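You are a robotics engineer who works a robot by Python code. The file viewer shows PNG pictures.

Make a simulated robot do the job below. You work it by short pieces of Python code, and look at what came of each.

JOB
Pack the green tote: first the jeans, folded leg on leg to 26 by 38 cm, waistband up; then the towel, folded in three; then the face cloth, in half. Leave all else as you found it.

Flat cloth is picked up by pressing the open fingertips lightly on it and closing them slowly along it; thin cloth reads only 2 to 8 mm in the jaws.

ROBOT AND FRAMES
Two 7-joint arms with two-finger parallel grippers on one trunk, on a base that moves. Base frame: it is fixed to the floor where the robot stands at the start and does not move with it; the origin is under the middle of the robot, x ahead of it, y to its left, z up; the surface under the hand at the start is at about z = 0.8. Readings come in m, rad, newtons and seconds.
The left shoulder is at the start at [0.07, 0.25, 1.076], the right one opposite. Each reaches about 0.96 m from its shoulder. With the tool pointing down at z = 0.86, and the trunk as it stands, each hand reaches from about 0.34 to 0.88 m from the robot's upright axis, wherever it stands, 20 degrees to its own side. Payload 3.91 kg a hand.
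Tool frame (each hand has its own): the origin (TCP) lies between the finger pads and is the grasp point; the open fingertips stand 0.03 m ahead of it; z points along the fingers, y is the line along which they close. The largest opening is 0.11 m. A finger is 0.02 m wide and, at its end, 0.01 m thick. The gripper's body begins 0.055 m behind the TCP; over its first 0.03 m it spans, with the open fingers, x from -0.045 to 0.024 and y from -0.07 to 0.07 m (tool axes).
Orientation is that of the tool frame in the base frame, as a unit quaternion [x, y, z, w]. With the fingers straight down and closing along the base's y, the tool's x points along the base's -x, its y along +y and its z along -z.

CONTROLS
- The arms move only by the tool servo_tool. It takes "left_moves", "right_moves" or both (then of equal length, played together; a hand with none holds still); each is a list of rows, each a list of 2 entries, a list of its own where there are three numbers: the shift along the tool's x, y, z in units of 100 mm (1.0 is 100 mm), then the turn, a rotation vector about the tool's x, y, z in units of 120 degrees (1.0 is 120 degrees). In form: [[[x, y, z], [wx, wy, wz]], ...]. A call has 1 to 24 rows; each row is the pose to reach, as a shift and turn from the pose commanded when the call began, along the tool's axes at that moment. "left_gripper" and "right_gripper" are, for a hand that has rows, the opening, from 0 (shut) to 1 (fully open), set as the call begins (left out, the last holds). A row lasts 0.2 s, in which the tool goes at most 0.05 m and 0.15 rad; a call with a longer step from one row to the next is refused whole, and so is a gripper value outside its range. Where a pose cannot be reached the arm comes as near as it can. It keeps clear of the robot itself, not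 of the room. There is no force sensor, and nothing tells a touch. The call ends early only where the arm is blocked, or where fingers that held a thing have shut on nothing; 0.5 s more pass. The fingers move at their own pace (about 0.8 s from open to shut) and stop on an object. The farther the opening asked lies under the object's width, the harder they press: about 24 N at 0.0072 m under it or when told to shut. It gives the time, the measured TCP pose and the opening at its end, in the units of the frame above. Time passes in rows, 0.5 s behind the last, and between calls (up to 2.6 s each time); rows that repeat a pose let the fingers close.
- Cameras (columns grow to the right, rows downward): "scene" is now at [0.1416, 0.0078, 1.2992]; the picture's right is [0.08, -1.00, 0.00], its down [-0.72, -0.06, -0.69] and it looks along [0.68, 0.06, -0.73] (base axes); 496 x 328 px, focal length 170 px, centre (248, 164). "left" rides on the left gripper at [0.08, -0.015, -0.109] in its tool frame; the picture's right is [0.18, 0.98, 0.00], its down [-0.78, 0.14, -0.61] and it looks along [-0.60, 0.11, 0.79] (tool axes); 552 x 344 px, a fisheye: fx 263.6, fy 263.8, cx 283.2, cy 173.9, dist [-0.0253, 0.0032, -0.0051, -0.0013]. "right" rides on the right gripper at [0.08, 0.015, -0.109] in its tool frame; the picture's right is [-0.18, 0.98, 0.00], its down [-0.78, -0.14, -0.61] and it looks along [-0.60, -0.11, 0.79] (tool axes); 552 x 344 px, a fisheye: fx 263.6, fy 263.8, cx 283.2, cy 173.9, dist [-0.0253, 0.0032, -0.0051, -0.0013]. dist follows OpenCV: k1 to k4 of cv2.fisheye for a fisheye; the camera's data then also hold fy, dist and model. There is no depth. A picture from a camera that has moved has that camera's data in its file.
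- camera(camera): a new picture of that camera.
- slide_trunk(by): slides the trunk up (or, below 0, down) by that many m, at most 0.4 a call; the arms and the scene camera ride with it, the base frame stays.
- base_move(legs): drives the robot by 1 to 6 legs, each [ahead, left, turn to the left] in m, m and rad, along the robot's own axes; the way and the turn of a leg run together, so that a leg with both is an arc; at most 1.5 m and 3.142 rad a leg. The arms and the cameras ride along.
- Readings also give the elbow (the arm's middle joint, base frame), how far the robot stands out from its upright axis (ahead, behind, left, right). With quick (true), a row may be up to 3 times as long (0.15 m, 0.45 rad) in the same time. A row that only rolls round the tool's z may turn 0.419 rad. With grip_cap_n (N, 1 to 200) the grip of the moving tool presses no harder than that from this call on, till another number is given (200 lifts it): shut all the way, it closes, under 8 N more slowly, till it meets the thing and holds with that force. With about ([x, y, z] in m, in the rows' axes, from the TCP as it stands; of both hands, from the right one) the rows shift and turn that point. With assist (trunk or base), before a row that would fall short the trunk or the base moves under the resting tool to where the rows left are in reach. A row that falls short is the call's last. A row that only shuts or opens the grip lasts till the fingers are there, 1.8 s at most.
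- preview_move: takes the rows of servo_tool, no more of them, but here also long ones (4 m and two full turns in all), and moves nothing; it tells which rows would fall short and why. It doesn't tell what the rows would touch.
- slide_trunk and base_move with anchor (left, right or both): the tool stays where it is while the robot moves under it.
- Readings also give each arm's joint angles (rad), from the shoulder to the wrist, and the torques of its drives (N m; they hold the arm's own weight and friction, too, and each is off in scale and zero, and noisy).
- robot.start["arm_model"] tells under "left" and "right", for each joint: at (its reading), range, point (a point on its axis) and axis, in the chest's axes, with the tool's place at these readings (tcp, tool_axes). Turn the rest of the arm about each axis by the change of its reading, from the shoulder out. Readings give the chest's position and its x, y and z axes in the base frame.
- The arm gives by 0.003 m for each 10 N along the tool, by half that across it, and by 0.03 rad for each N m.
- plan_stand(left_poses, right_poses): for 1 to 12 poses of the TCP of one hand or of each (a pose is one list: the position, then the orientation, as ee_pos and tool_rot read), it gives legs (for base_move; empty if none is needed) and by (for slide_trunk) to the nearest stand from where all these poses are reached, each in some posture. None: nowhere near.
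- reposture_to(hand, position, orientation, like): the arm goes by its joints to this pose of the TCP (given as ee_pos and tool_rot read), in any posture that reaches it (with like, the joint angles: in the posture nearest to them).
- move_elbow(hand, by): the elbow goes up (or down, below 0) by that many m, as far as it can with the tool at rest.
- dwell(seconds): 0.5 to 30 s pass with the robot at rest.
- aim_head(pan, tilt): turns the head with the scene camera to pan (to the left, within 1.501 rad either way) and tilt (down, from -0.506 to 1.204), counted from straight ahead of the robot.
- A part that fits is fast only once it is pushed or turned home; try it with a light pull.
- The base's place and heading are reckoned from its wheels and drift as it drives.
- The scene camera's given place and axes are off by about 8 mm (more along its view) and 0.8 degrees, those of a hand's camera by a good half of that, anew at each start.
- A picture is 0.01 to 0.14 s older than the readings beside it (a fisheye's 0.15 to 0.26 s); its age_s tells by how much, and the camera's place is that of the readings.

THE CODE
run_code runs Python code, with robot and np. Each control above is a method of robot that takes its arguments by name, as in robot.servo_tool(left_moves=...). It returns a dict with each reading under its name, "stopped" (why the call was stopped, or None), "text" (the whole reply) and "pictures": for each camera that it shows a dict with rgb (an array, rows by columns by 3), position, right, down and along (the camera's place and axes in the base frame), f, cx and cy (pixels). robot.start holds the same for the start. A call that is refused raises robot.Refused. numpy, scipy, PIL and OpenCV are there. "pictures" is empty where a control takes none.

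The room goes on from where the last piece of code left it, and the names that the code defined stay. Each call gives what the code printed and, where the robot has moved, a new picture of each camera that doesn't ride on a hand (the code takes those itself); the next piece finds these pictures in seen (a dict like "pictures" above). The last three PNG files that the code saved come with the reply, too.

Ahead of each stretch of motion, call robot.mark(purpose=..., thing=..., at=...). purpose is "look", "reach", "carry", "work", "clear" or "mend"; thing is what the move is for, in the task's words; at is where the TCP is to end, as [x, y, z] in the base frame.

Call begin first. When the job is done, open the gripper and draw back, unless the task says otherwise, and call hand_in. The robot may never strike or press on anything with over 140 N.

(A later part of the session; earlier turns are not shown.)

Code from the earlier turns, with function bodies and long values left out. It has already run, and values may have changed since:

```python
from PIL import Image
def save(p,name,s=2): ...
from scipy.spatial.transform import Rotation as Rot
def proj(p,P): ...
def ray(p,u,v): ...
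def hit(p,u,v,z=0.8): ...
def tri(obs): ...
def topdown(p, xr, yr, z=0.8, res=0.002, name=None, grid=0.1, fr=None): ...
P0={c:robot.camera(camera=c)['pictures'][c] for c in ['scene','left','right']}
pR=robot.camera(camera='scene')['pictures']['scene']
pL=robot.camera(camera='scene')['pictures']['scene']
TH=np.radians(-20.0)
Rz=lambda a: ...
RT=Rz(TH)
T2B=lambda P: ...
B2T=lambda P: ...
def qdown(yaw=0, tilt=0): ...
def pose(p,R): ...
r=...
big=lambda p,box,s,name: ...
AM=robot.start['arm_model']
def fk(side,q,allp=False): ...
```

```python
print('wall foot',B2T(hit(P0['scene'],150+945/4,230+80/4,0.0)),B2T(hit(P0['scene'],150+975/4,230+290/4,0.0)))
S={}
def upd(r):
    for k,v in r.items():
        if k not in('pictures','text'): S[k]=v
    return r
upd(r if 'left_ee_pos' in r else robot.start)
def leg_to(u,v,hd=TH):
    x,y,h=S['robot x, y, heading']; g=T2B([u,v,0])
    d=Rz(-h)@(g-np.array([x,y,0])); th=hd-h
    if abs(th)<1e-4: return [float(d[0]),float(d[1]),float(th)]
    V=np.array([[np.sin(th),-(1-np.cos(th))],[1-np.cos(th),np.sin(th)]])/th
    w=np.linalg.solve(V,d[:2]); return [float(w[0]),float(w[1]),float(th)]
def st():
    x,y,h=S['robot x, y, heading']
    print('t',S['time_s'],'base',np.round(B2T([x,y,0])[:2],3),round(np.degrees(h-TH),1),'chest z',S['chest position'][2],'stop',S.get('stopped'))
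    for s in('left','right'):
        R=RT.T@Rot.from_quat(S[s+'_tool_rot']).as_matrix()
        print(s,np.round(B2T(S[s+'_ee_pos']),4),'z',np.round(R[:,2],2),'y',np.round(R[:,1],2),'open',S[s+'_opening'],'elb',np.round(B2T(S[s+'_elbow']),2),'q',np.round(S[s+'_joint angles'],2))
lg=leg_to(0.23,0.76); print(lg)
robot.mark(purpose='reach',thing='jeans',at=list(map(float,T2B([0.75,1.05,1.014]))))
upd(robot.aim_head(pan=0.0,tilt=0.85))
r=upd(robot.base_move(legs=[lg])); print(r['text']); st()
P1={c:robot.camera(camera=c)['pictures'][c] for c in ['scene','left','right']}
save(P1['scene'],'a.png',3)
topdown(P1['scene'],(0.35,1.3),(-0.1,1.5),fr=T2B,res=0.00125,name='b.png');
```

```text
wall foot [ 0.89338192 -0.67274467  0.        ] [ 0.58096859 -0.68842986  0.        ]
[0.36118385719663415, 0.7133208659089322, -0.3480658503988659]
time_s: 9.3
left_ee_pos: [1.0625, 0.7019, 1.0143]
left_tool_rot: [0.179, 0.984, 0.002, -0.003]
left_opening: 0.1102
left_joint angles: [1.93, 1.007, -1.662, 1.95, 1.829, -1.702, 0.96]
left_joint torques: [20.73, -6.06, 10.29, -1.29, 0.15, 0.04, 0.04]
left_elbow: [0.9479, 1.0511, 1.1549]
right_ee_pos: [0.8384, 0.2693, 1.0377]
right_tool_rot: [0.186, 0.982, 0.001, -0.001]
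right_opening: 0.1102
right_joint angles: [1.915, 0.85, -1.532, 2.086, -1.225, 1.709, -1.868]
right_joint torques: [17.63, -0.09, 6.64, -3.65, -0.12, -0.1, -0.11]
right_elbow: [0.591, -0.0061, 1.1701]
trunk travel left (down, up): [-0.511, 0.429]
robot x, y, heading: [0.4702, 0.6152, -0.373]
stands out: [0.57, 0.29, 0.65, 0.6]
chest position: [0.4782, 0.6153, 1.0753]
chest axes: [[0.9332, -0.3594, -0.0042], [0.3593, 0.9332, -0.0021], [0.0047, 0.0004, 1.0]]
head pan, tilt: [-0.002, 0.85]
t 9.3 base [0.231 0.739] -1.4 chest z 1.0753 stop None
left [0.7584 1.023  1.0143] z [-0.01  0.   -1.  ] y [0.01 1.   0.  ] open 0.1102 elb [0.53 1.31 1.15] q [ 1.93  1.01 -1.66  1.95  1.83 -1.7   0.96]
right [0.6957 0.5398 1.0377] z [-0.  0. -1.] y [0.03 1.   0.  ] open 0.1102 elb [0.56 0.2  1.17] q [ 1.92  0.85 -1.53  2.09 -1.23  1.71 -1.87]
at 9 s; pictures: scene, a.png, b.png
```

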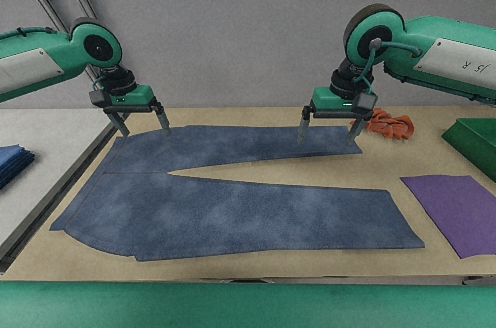

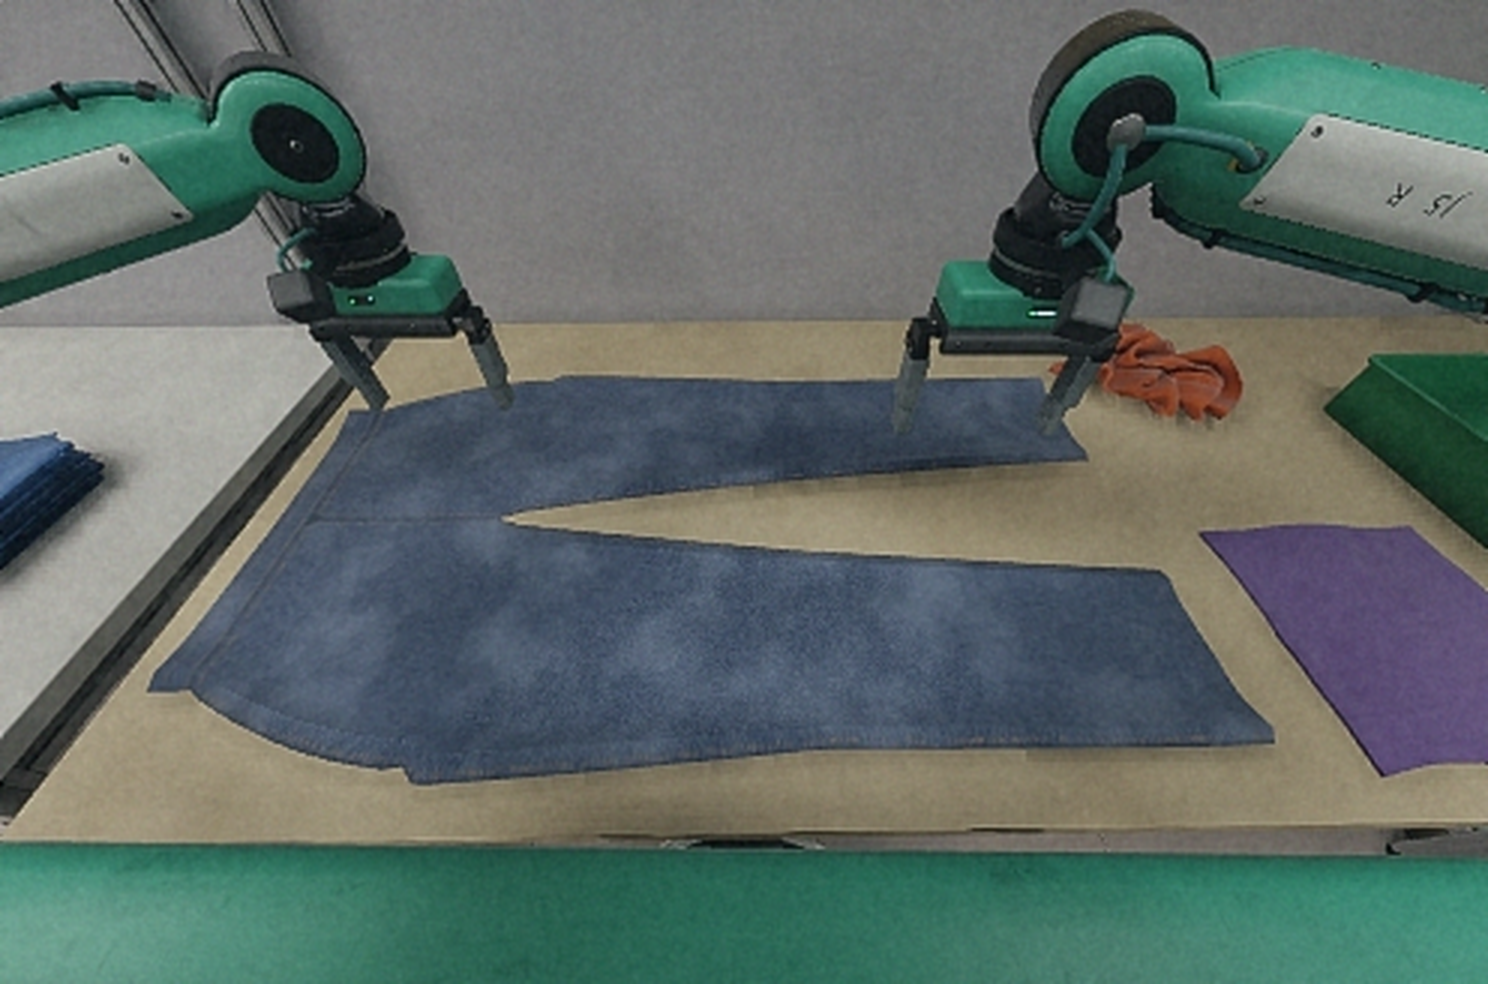

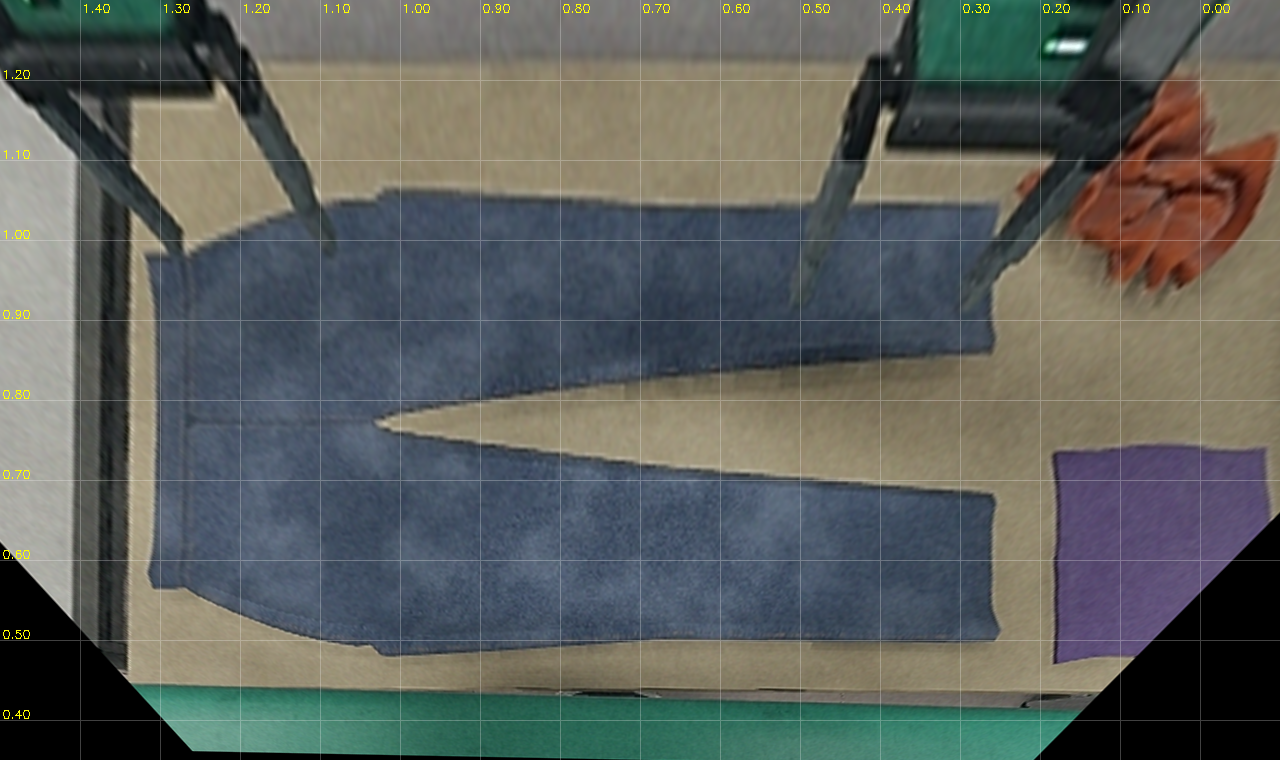

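```python
save(P1['left'],'a.png',2); save(P1['right'],'b.png',2)
a=topdown(P1['left'],(0.4,1.1),(0.1,1.45),fr=T2B,res=0.0012)
b=topdown(P1['right'],(0.4,1.1),(0.1,1.45),fr=T2B,res=0.0012)
Image.fromarray(np.vstack([a,b])).save('c.png')
```

```text
at 9 s; pictures: a.png, b.png, c.png
```

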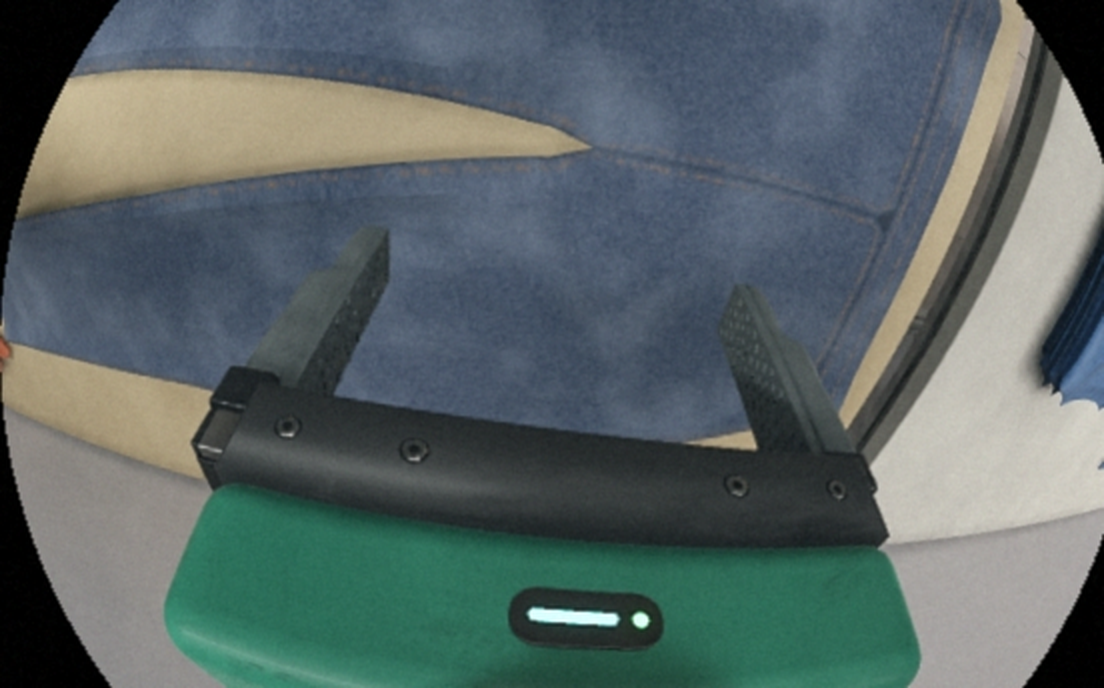

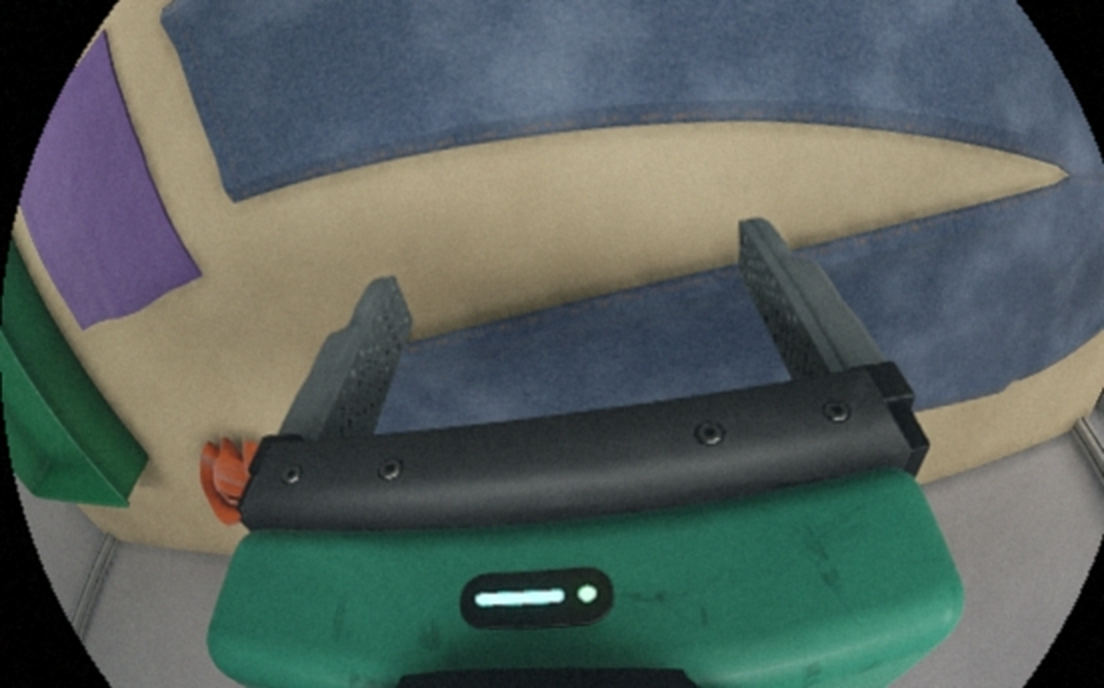

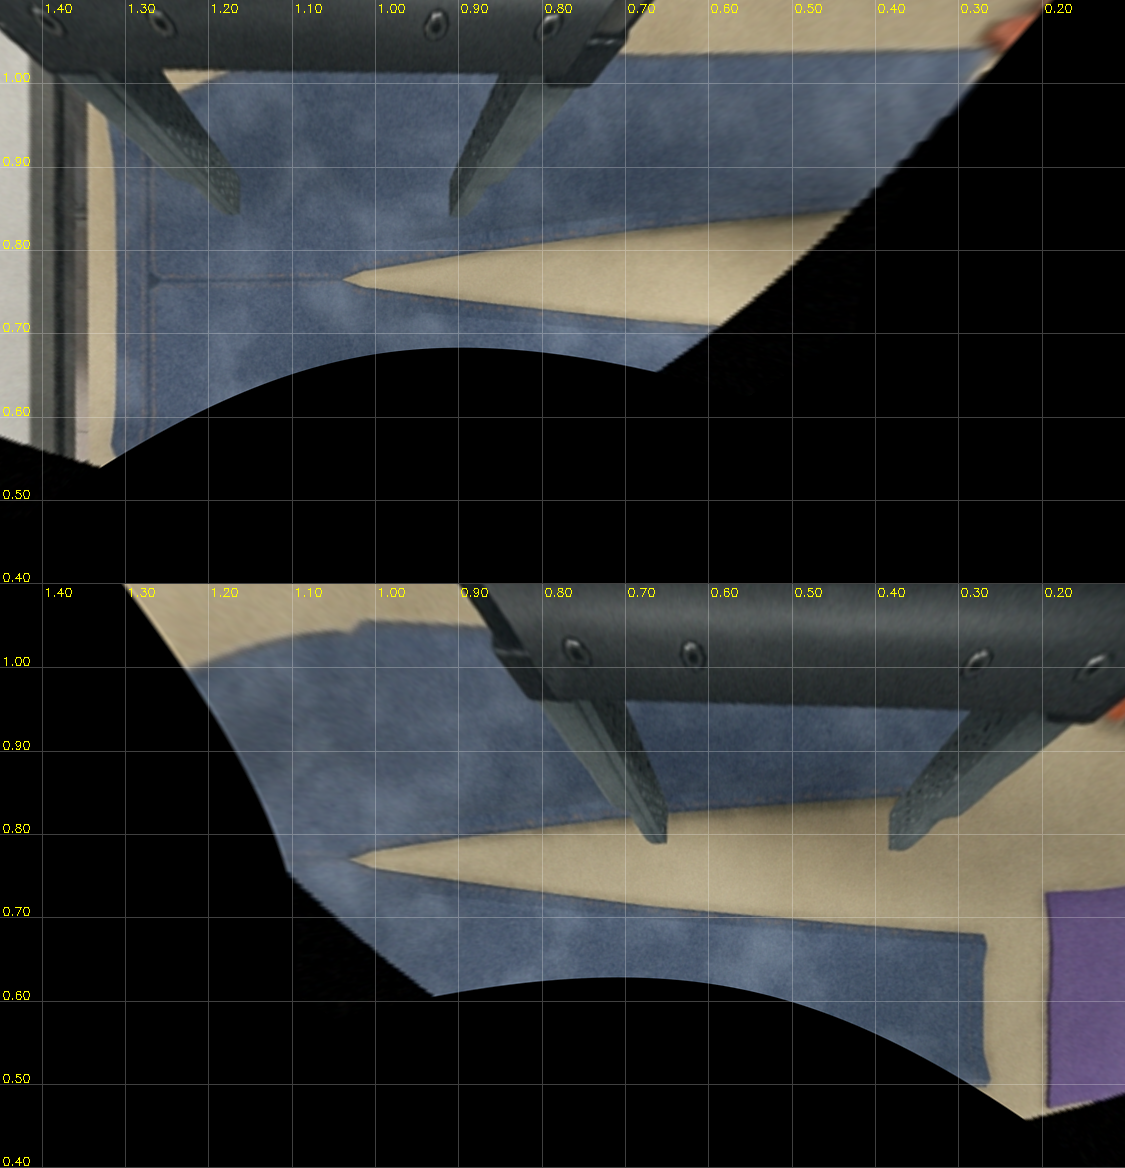

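```python
def T(obs,nm=''):
    X,e=tri(obs); print(nm,np.round(B2T(X),4),e); return B2T(X)
s,l,rr=P1['scene'],P1['left'],P1['right']
f=lambda x,k:(x+0.5)/k-0.5
def o(p,x,y,k): return (p,f(x,k),f(y,k))
T([o(s,500,519,3),o(l,593,148,2),o(rr,1070,176,2)],'crotch')
T([o(l,593,148,2),o(rr,1070,176,2)],'crotch lr')
T([o(s,312,520,3),o(l,886,218,2)],'waist mid')
T([o(s,1166,571,3),o(rr,235,202,2)],'hem in')
T([o(s,1199,533,3),o(rr,202,274,2)],'cloth far left')
T([o(s,1411,527,3),o(rr,83,330,2)],'cloth far right')
T([o(s,1383,776,3),o(rr,105,31,2)],'cloth near left')
s0,l0,r0=P0['scene'],P0['left'],P0['right']
T([o(s0,763,550,3),o(l0,199,99,2),o(r0,852,156,2)],'cloth near left 0')
T([o(l0,199,99,2),o(r0,852,156,2)],'cloth near left 0 lr')
T([o(s0,988,628,3),o(r0,501,86,2)],'cloth near right 0')
T([o(s0,1008,471,3),o(r0,476,384,2),o(l0,27,265,2)],'cloth far right 0')
T([o(s0,830,426,3),o(l0,175,349,2)],'cloth far left 0')
```

```text
crotch [0.7708 1.0379 0.7963] [array([-1. ,  0.5]), array([-3. ,  2.8]), array([-0.1, -0.9])]
crotch lr [0.7702 1.0408 0.7944] [array([-0.7,  2.4]), array([ 0.1, -1.5])]
waist mid [0.7579 1.2477 0.8188] [array([-1.4, -0. ]), array([-2.4, -0.2])]
hem in [0.6784 0.2661 0.8037] [array([-2.6,  0.2]), array([-3.9,  0.9])]
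cloth far left [0.7281 0.1961 0.8056] [array([-1.5,  0.4]), array([-2.1,  1. ])]
cloth far right [ 0.7396 -0.0843  0.7921] [array([-1.7,  1. ]), array([-1.3,  1.6])]
cloth near left [0.4714 0.1843 0.7966] [array([-2.4,  0.2]), array([-2.1,  1. ])]
cloth near left 0 [0.4788 0.1937 0.7953] [array([-0.2,  1.2]), array([-1.2,  1.7]), array([0.8, 1. ])]
cloth near left 0 lr [0.4776 0.1934 0.7923] [array([-0.1,  0.4]), array([-0. , -0.4])]
cloth near right 0 [ 0.4835 -0.0667  0.8041] [array([0.2, 0.1]), array([0.4, 0.2])]
cloth far right 0 [ 0.7559 -0.0646  0.7896] [array([-0.3,  1.2]), array([0.3, 2. ]), array([-0.4,  0.4])]
cloth far left 0 [0.751  0.1976 0.7866] [array([-0.2,  0.8]), array([-0.6,  1.7])]
at 9 s; pictures: none, as the robot has not moved
```

```python
from scipy.spatial.transform import Slerp
from scipy.interpolate import CubicSpline, PchipInterpolator
D0=np.diag([-1.,1,-1])
def ori(yaw=0,pitch=0,roll=0):
    """table axes. yaw about z (deg); pitch>0: fingers point to +u; roll>0: fingers point to +v"""
    y,p,r=np.radians([yaw,pitch,roll])
    return Rot.from_rotvec([r,-p,0]).as_matrix()@Rz(y)@D0
def meas(s): return B2T(S[s+'_ee_pos']), RT.T@Rot.from_quat(S[s+'_tool_rot']).as_matrix()
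CMD={}
def sync(*sides):
    for s in sides or ('left','right'): CMD[s]=meas(s)
sync()
def rows_of(s,poses,start=None):
    p0,R0=start or CMD[s]
    return [[list(map(float,R0.T@(np.array(p)-p0)/0.1)),list(map(float,Rot.from_matrix(R0.T@R).as_rotvec()/np.radians(120)))] for p,R in poses]
def dense(start,wps,n=400):
    """smooth curve through the waypoints, by waypoint index"""
    P=np.array([start[0]]+[np.array(w[0],float) for w in wps]); Rs=[start[1]]
    for w in wps: Rs.append(Rs[-1] if w[1] is None else w[1])
    return P,Rs
def plan(left=None,right=None,v=0.04,w=0.125,ease=True,n=None,start=None):
    hs={s:dense((start or CMD)[s],wp) for s,wp in(('left',left),('right',right)) if wp}
    K=len(next(iter(hs.values()))[0]); assert all(len(h[0])==K for h in hs.values())
    seg=np.zeros(K-1)
    for P,Rs in hs.values():
        d=np.linalg.norm(np.diff(P,axis=0),axis=1)/v
        a=np.array([np.linalg.norm(Rot.from_matrix(Rs[i].T@Rs[i+1]).as_rotvec()) for i in range(K-1)])/w
        seg=np.maximum(seg,np.maximum(d,a))
    seg=np.maximum(seg,1e-3); t=np.r_[0,np.cumsum(seg)]
    tt=np.linspace(0,t[-1],1500); cur={}; cost=np.zeros(len(tt)-1)
    for s,(P,Rs) in hs.items():
        fp=PchipInterpolator(t,P,axis=0); fr=Slerp(t,Rot.from_matrix(np.array(Rs))); cur[s]=(fp,fr)
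        pp=fp(tt); rr=fr(tt)
        cost=np.maximum(cost,np.maximum(np.linalg.norm(np.diff(pp,axis=0),axis=1)/v,(rr[:-1].inv()*rr[1:]).magnitude()/w))
    c=np.r_[0,np.cumsum(cost+1e-9)]; tot=c[-1]
    N=n or max(1,int(np.ceil(tot+(1.0 if ease and tot>1.5 else 0))))
    wt=np.ones(N)
    if ease and N>=3: wt[0]=wt[-1]=0.5
    cs=np.cumsum(wt)/wt.sum()*tot; ts=np.clip(np.interp(cs,c,tt),0,t[-1])
    return {s:[(fp(x),fr(x).as_matrix()) for x in ts] for s,(fp,fr) in cur.items()}
def prev(pl):
    r=robot.preview_move(**{s+'_moves':rows_of(s,p) for s,p in pl.items()}); print(r['text']); return r
def go(pl,lg=None,rg=None,hold=0,show=True,resync=False,**kw):
    pl={s:list(p)+[p[-1]]*hold for s,p in pl.items()}
    N=len(next(iter(pl.values()))); k=int(np.ceil(N/24)); cuts=np.linspace(0,N,k+1).round().astype(int)
    for a,b in zip(cuts[:-1],cuts[1:]):
        args={s+'_moves':rows_of(s,p[a:b]) for s,p in pl.items()}
        if lg is not None: args['left_gripper']=float(lg/0.11)
        if rg is not None: args['right_gripper']=float(rg/0.11)
        r=upd(robot.servo_tool(**args,**kw))
        for s,p in pl.items(): CMD[s]=p[b-1]
        extra=[x for x in r['text'].split('\n') if x.split(':')[0] not in S]
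        if extra: print(extra)
        if r['stopped']: print('STOPPED',r['stopped']); sync(*pl.keys()); break
    if show:
        st()
        for s in pl:
            m=meas(s); print(' err',s,np.round((m[0]-CMD[s][0])*1000,1),np.round(np.degrees(Rot.from_matrix(m[1]@CMD[s][1].T).as_rotvec()),2),'tq',S[s+'_joint torques'])
    if resync: sync(*pl.keys())
    return r
def mark(purpose,thing,at): robot.mark(purpose=purpose,thing=thing,at=list(map(float,T2B(at))))
def cams(*cs): return {c:robot.camera(camera=c)['pictures'][c] for c in cs or('scene','left','right')}
for yl,yr in((-90,90),(90,-90)):
    Lw=[([0.98,1.20,0.90],ori(yl)),([0.98,1.20,0.828],ori(yl)),([0.92,1.2,0.98],ori(yl)),([0.772,1.2,1.04],ori(yl,10)),([0.62,1.2,0.98],ori(yl,25)),([0.54,1.2,0.85],ori(yl,35))]
    Rw=[([1.015,0.30,0.90],ori(yr)),([1.015,0.30,0.828],ori(yr)),([0.95,0.3,0.98],ori(yr)),([0.772,0.3,1.02],ori(yr,10)),([0.60,0.3,0.98],ori(yr,25)),([0.51,0.3,0.85],ori(yr,35))]
    print(yl); prev({'left':Lw,'right':Rw})
```

```text
-90
left hand would fall short: row 6 (row 6: joint 4 at its end (1 is at the shoulder); short by 0.085 m and 0.122 rad; the last pose is in reach with the trunk moved by 0.1 m; with assist the robot looks for a place from which the rows are in reach)
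right hand would fall short: row 1, 2, 3, 4, 5, 6 (row 1: joint 7 at its end (1 is at the shoulder); short by 0.239 m and 0.908 rad; the last pose is in reach with the trunk moved by 0.15 m; with assist the robot looks for a place from which the rows are in reach)
90
left hand would fall short: row 6 (row 6: joint 4 at its end (1 is at the shoulder); short by 0.085 m and 0.122 rad; the last pose is in reach with the trunk moved by 0.1 m; with assist the robot looks for a place from which the rows are in reach)
right hand would fall short: row 6 (row 6: joint 4 at its end (1 is at the shoulder); short by 0.129 m and 0.157 rad; the last pose is in reach with the trunk moved by 0.15 m; with assist the robot looks for a place from which the rows are in reach)
at 9 s; pictures: scene
```

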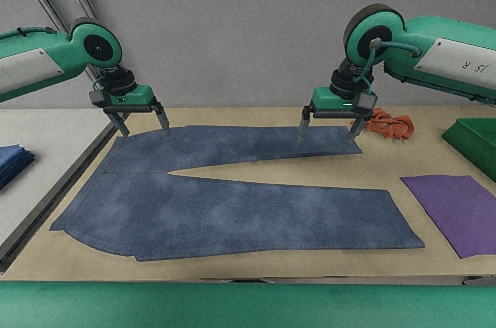

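```python
for q4 in (0.035,0.2,0.5,2.3,2.4,2.513):
    q=list(AM['left']['at']); q[3]=q4; _,_,pts,_=fk('left',q,True); print(q4,np.linalg.norm(pts[5]-pts[1]).round(3))
pl=plan(left=[([0.93,1.17,0.97],ori(65)),([0.975,1.20,0.885],ori(90))],right=[([0.95,0.35,0.98],ori(-65)),([1.01,0.30,0.885],ori(-90))],v=0.045,w=0.14)
print(len(pl['left'])); prev(pl)
mark('reach','jeans',[1.01,0.30,0.885])
go(pl,lg=0.05,rg=0.05)
P2=cams()
save(P2['left'],'a.png',2); save(P2['right'],'b.png',2)
a=topdown(P2['left'],(0.85,1.15),(1.05,1.40),fr=T2B,res=0.0007,grid=0.05)
b=topdown(P2['right'],(0.85,1.15),(0.10,0.45),fr=T2B,res=0.0007,grid=0.05)
Image.fromarray(np.hstack([a,b])).save('c.png')
```

```text
0.035 0.771
0.2 0.77
0.5 0.756
2.3 0.352
2.4 0.318
2.513 0.278
13
every row is in reach
t 13.0 base [0.231 0.738] -1.4 chest z 1.075 stop None
left [0.9748 1.1986 0.8849] z [-0. -0. -1.] y [-1.  0.  0.] open 0.0503 elb [0.6  1.26 1.1 ] q [ 1.68  0.8  -1.79  1.    1.71 -1.5   1.78]
right [1.0085 0.2984 0.8854] z [ 0. -0. -1.] y [ 1. -0.  0.] open 0.05 elb [0.63 0.27 1.09] q [ 1.62  0.61 -1.69  0.77 -1.48  1.53 -1.44]
 err left [-0.2 -1.4 -0.1] [-0.19  0.13 -0.2 ] tq [27.89, -2.27, 9.5, -0.4, 0.12, 0.01, -0.01]
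 err right [-1.5 -1.6  0.4] [-0.07 -0.09 -0.11] tq [26.7, 1.54, 4.97, -1.52, -0.2, -0.09, 0.03]
at 13 s; pictures: scene, a.png, b.png, c.png
```

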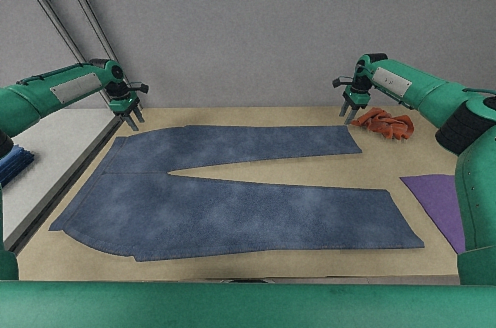

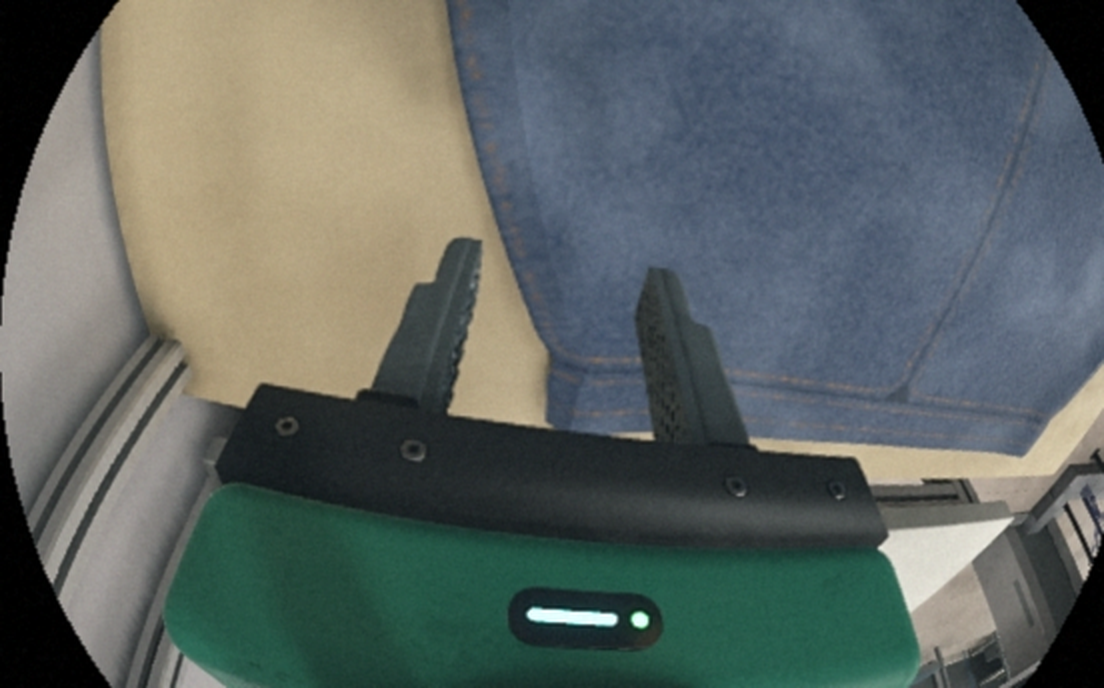

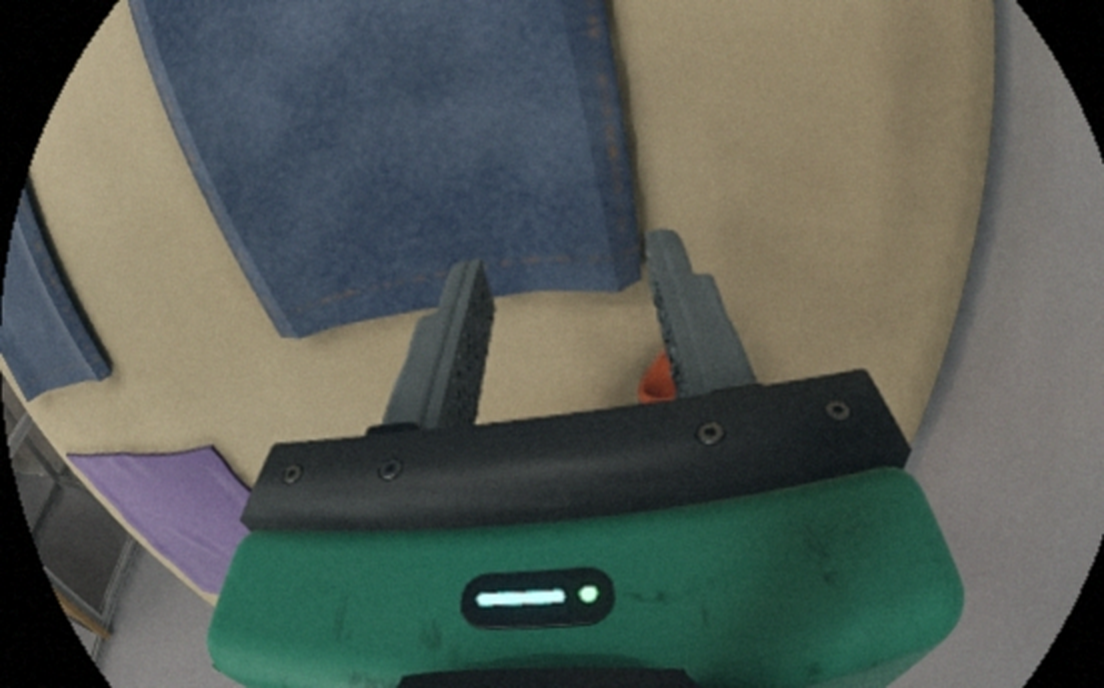

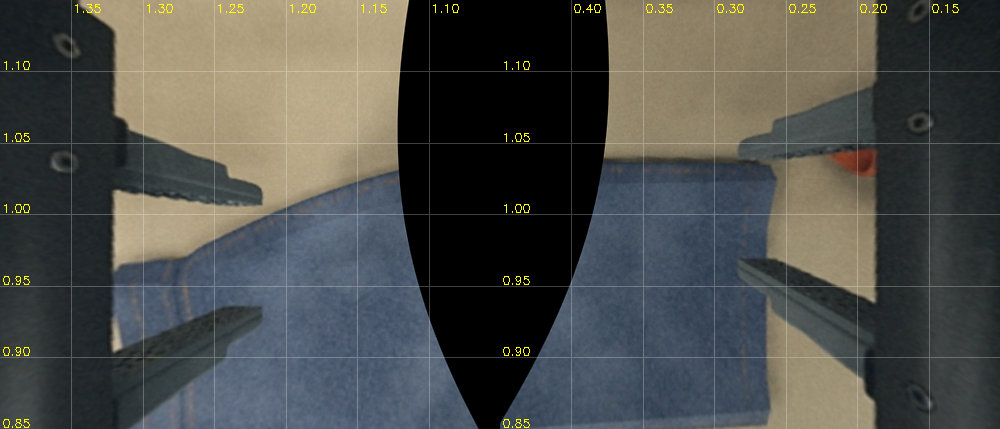

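```python
def jac(s):
    q=S[s+'_joint angles']; P,R,pts,axs=fk(s,q,True)
    J=np.array([np.cross(a,P-p) for p,a in zip(pts,axs)]).T
    C=np.array(S['chest axes']); 
    return J
mark('reach','jeans',[1.016,0.298,0.83])
pl=plan(left=[([0.985,1.20,0.86],None),([0.987,1.20,0.832],None)],right=[([1.015,0.299,0.86],None),([1.017,0.299,0.832],None)],v=0.02)
go(pl)
print(jac('left')[2].round(2),jac('right')[2].round(2))
P3=cams('left','right')
Image.fromarray(np.hstack([P3['left']['rgb'],P3['right']['rgb']])).resize((1656,516),Image.LANCZOS).save('a.png')
```

```text
t 15.0 base [0.231 0.738] -1.4 chest z 1.0748 stop None
left [0.9859 1.199  0.8328] z [-0. -0. -1.] y [-1.  0.  0.] open 0.0503 elb [0.62 1.24 1.08] q [ 1.61  0.76 -1.81  0.93  1.72 -1.41  1.74]
right [1.0158 0.2969 0.8326] z [ 0.  0. -1.] y [ 1. -0.  0.] open 0.05 elb [0.64 0.28 1.06] q [ 1.54  0.57 -1.69  0.69 -1.48  1.46 -1.47]
 err left [-1.1 -1.   0.8] [-0.12  0.23 -0.2 ] tq [28.39, -0.9, 8.41, 0.13, -0.04, -0.09, 0.06]
 err right [-1.2 -2.1  0.6] [ 0.    0.   -0.11] tq [27.25, 2.31, 4.21, -2.03, -0.23, -0.14, -0.14]
[ 0.67 -0.01  0.3  -0.06  0.    0.   -0.  ] [ 0.72  0.    0.24 -0.04 -0.   -0.    0.  ]
at 15 s; pictures: scene, a.png
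```

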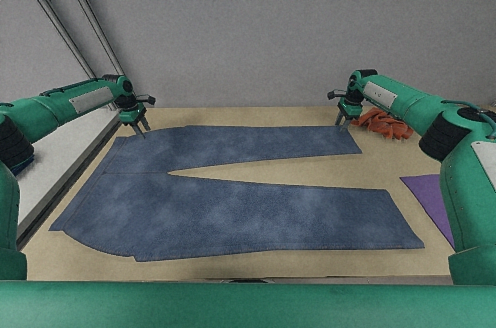

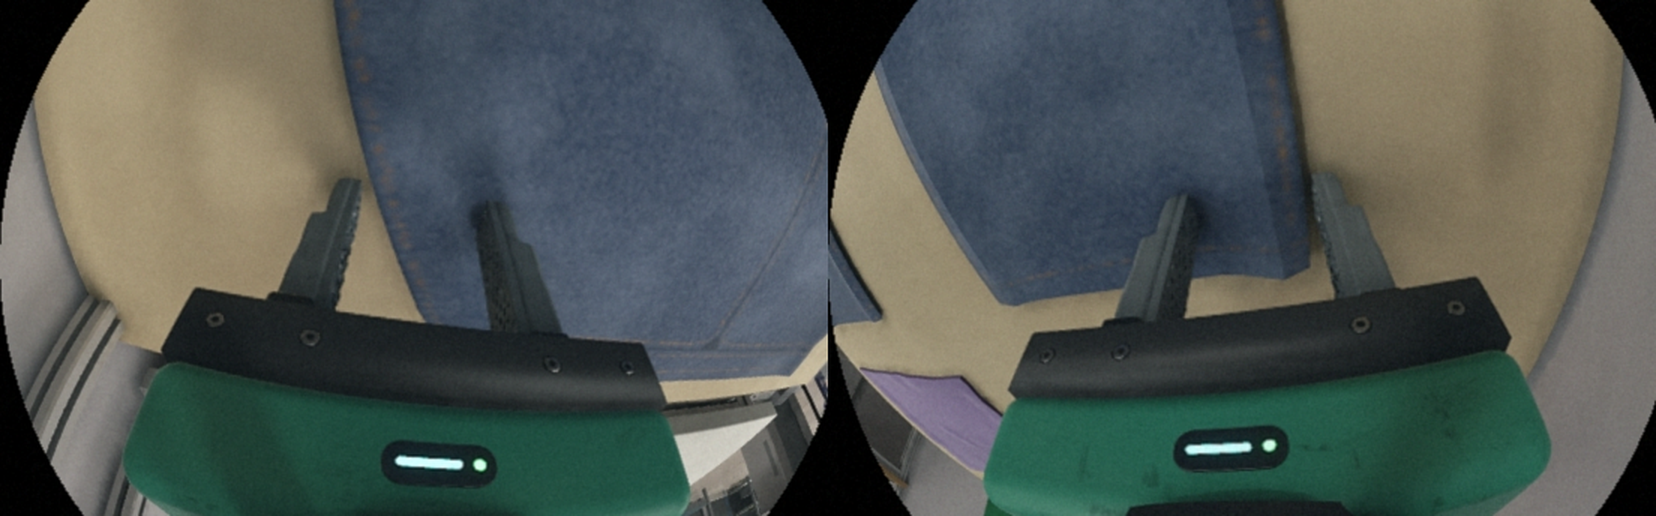

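```python
pl=plan(left=[([0.987,1.20,0.826],None)],right=[([1.017,0.299,0.826],None)],v=0.02)
go(pl)
P3=cams('left','right')
Image.fromarray(np.hstack([P3['left']['rgb'],P3['right']['rgb']])).resize((1656,516),Image.LANCZOS).save('a.png')
```

```text
t 15.6 base [0.231 0.738] -1.4 chest z 1.0751 stop None
left [0.986  1.1987 0.8306] z [-0. -0. -1.] y [-1.  0.  0.] open 0.0503 elb [0.62 1.24 1.08] q [ 1.6   0.75 -1.81  0.92  1.72 -1.41  1.74]
right [1.0159 0.2969 0.8303] z [-0.  0. -1.] y [ 1. -0. -0.] open 0.05 elb [0.64 0.28 1.06] q [ 1.54  0.56 -1.69  0.68 -1.48  1.46 -1.48]
 err left [-1.  -1.3  4.6] [-0.12  0.23 -0.2 ] tq [24.07, -2.02, 7.1, -0.26, 0.38, 0.06, 0.03]
 err right [-1.1 -2.1  4.3] [ 0.07  0.09 -0.04] tq [23.31, 0.78, 3.0, -1.64, 0.1, -0.29, -0.01]
at 16 s; pictures: scene, a.png
```

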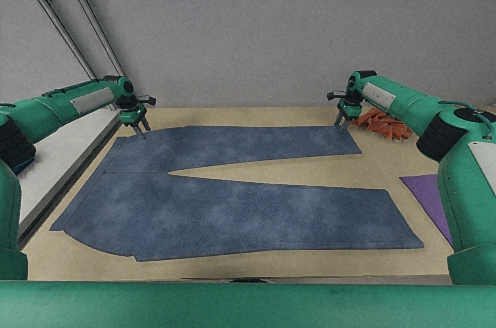

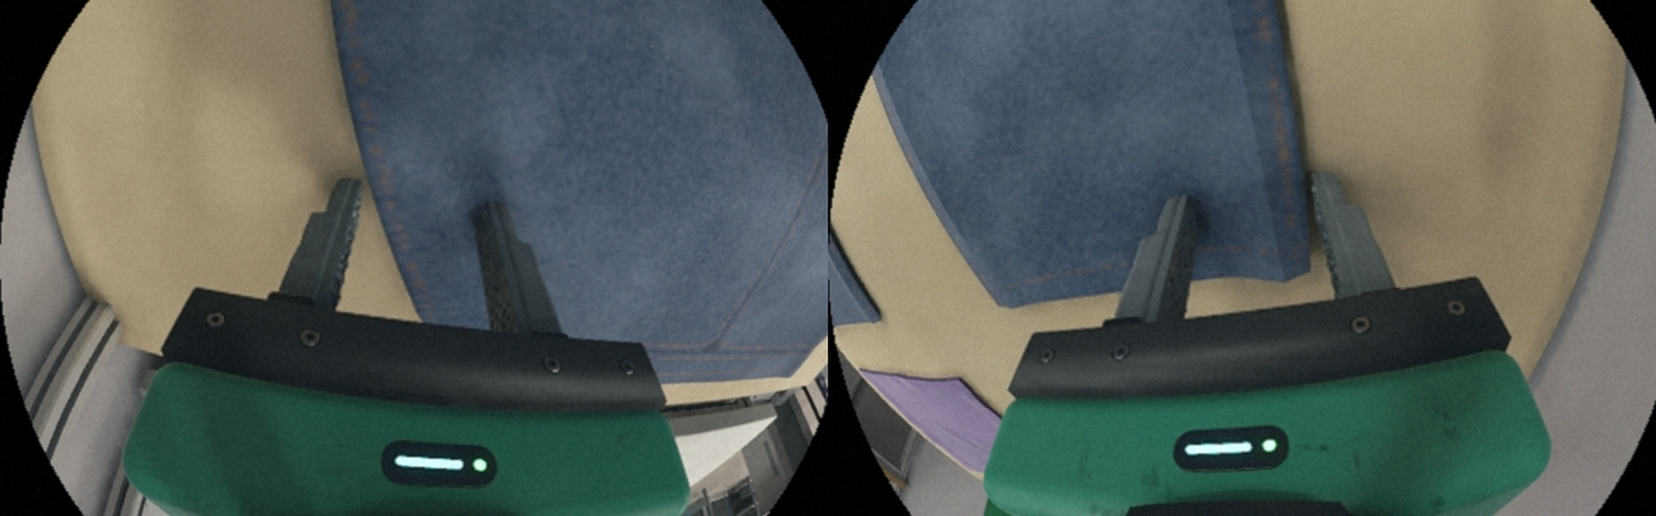

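```python
mark('work','jeans',[1.0,0.299,0.83])
pl=plan(left=[([0.972,1.20,0.827],None)],right=[([1.002,0.299,0.827],None)],n=5)
go(pl,lg=0,rg=0,hold=1,grip_cap_n=30)
def hands(name='a.png'):
    P=cams('left','right')
    Image.fromarray(np.hstack([P['left']['rgb'],P['right']['rgb']])).resize((1656,516),Image.LANCZOS).save(name); return P
P3=hands()
```

```text
t 17.3 base [0.231 0.738] -1.4 chest z 1.0753 stop None
left [0.9714 1.1979 0.8329] z [-0. -0. -1.] y [-1.  0.  0.] open 0.0037 elb [0.61 1.26 1.08] q [ 1.61  0.8  -1.8   1.01  1.71 -1.41  1.78]
right [1.0016 0.2983 0.8303] z [ 0.01  0.01 -1.  ] y [1.   0.01 0.01] open 0.0041 elb [0.63 0.26 1.07] q [ 1.56  0.63 -1.73  0.8  -1.46  1.43 -1.43]
 err left [-0.6 -2.1  5.9] [-0.19  0.13 -0.11] tq [21.72, -0.71, 5.18, -1.31, -0.4, -0.08, -0.08]
 err right [-0.4 -0.7  3.3] [ 0.31 -0.36  0.3 ] tq [21.97, 3.15, 2.68, -2.64, -0.49, 0.25, -0.08]
at 17 s; pictures: scene, a.png
```

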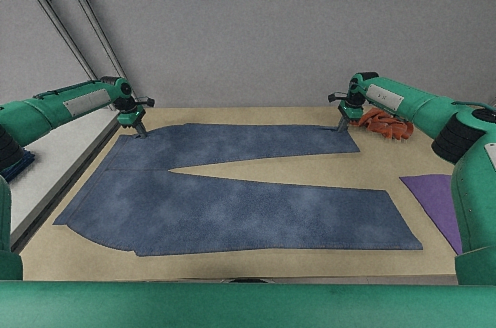

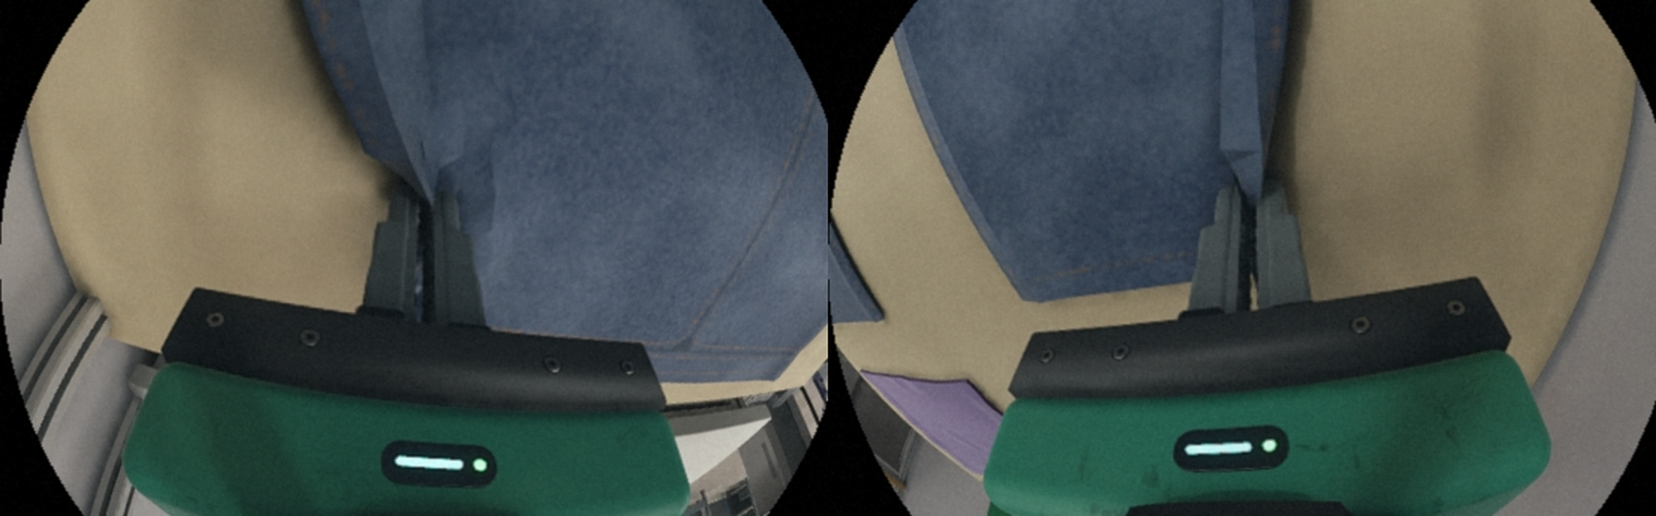

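```python
P=cams('scene'); topdown(P['scene'],(0.40,1.15),(0.15,1.40),fr=T2B,res=0.001,name='b.png',grid=0.05,z=0.805);
```

```text
at 17 s; pictures: b.png
```

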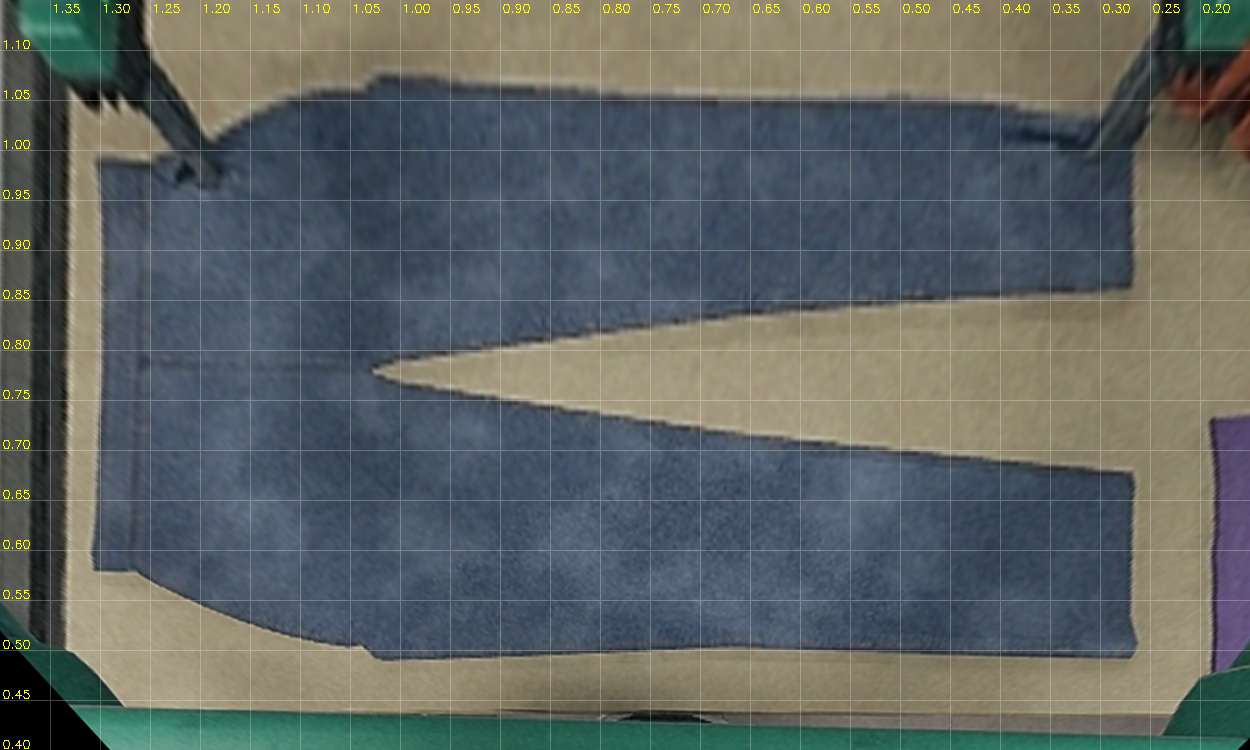

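```python
mark('work','jeans',[0.775,0.303,1.025])
pl=plan(left=[([0.95,1.198,0.905],None),([0.88,1.197,0.985],None),([0.785,1.197,1.015],None)],
        right=[([0.98,0.301,0.905],None),([0.895,0.302,0.99],None),([0.775,0.303,1.025],None)],v=0.03)
go(pl)
P=cams(); save(P['scene'],'b.png',3); P3=hands()
```

```text
t 20.4 base [0.231 0.738] -1.4 chest z 1.0755 stop None
left [0.7833 1.195  1.016 ] z [-0. -0. -1.] y [-1. -0.  0.] open 0.0031 elb [0.45 1.36 1.13] q [ 1.98  1.24 -1.73  1.73  1.74 -1.77  2.09]
right [0.7734 0.3017 1.025 ] z [ 0.    0.01 -1.  ] y [1. 0. 0.] open 0.0041 elb [0.45 0.12 1.13] q [ 1.92  1.18 -1.65  1.75 -1.39  1.78 -1.  ]
 err left [-1.7 -2.   1. ] [-0.19  0.13  0.05] tq [18.33, -8.22, 11.15, -2.18, -0.39, -0.25, 0.03]
 err right [-1.6 -1.3  0. ] [ 0.44 -0.17  0.21] tq [16.22, -2.75, 7.38, -3.0, -0.5, 0.2, -0.05]
at 21 s; pictures: scene, b.png, a.png
```

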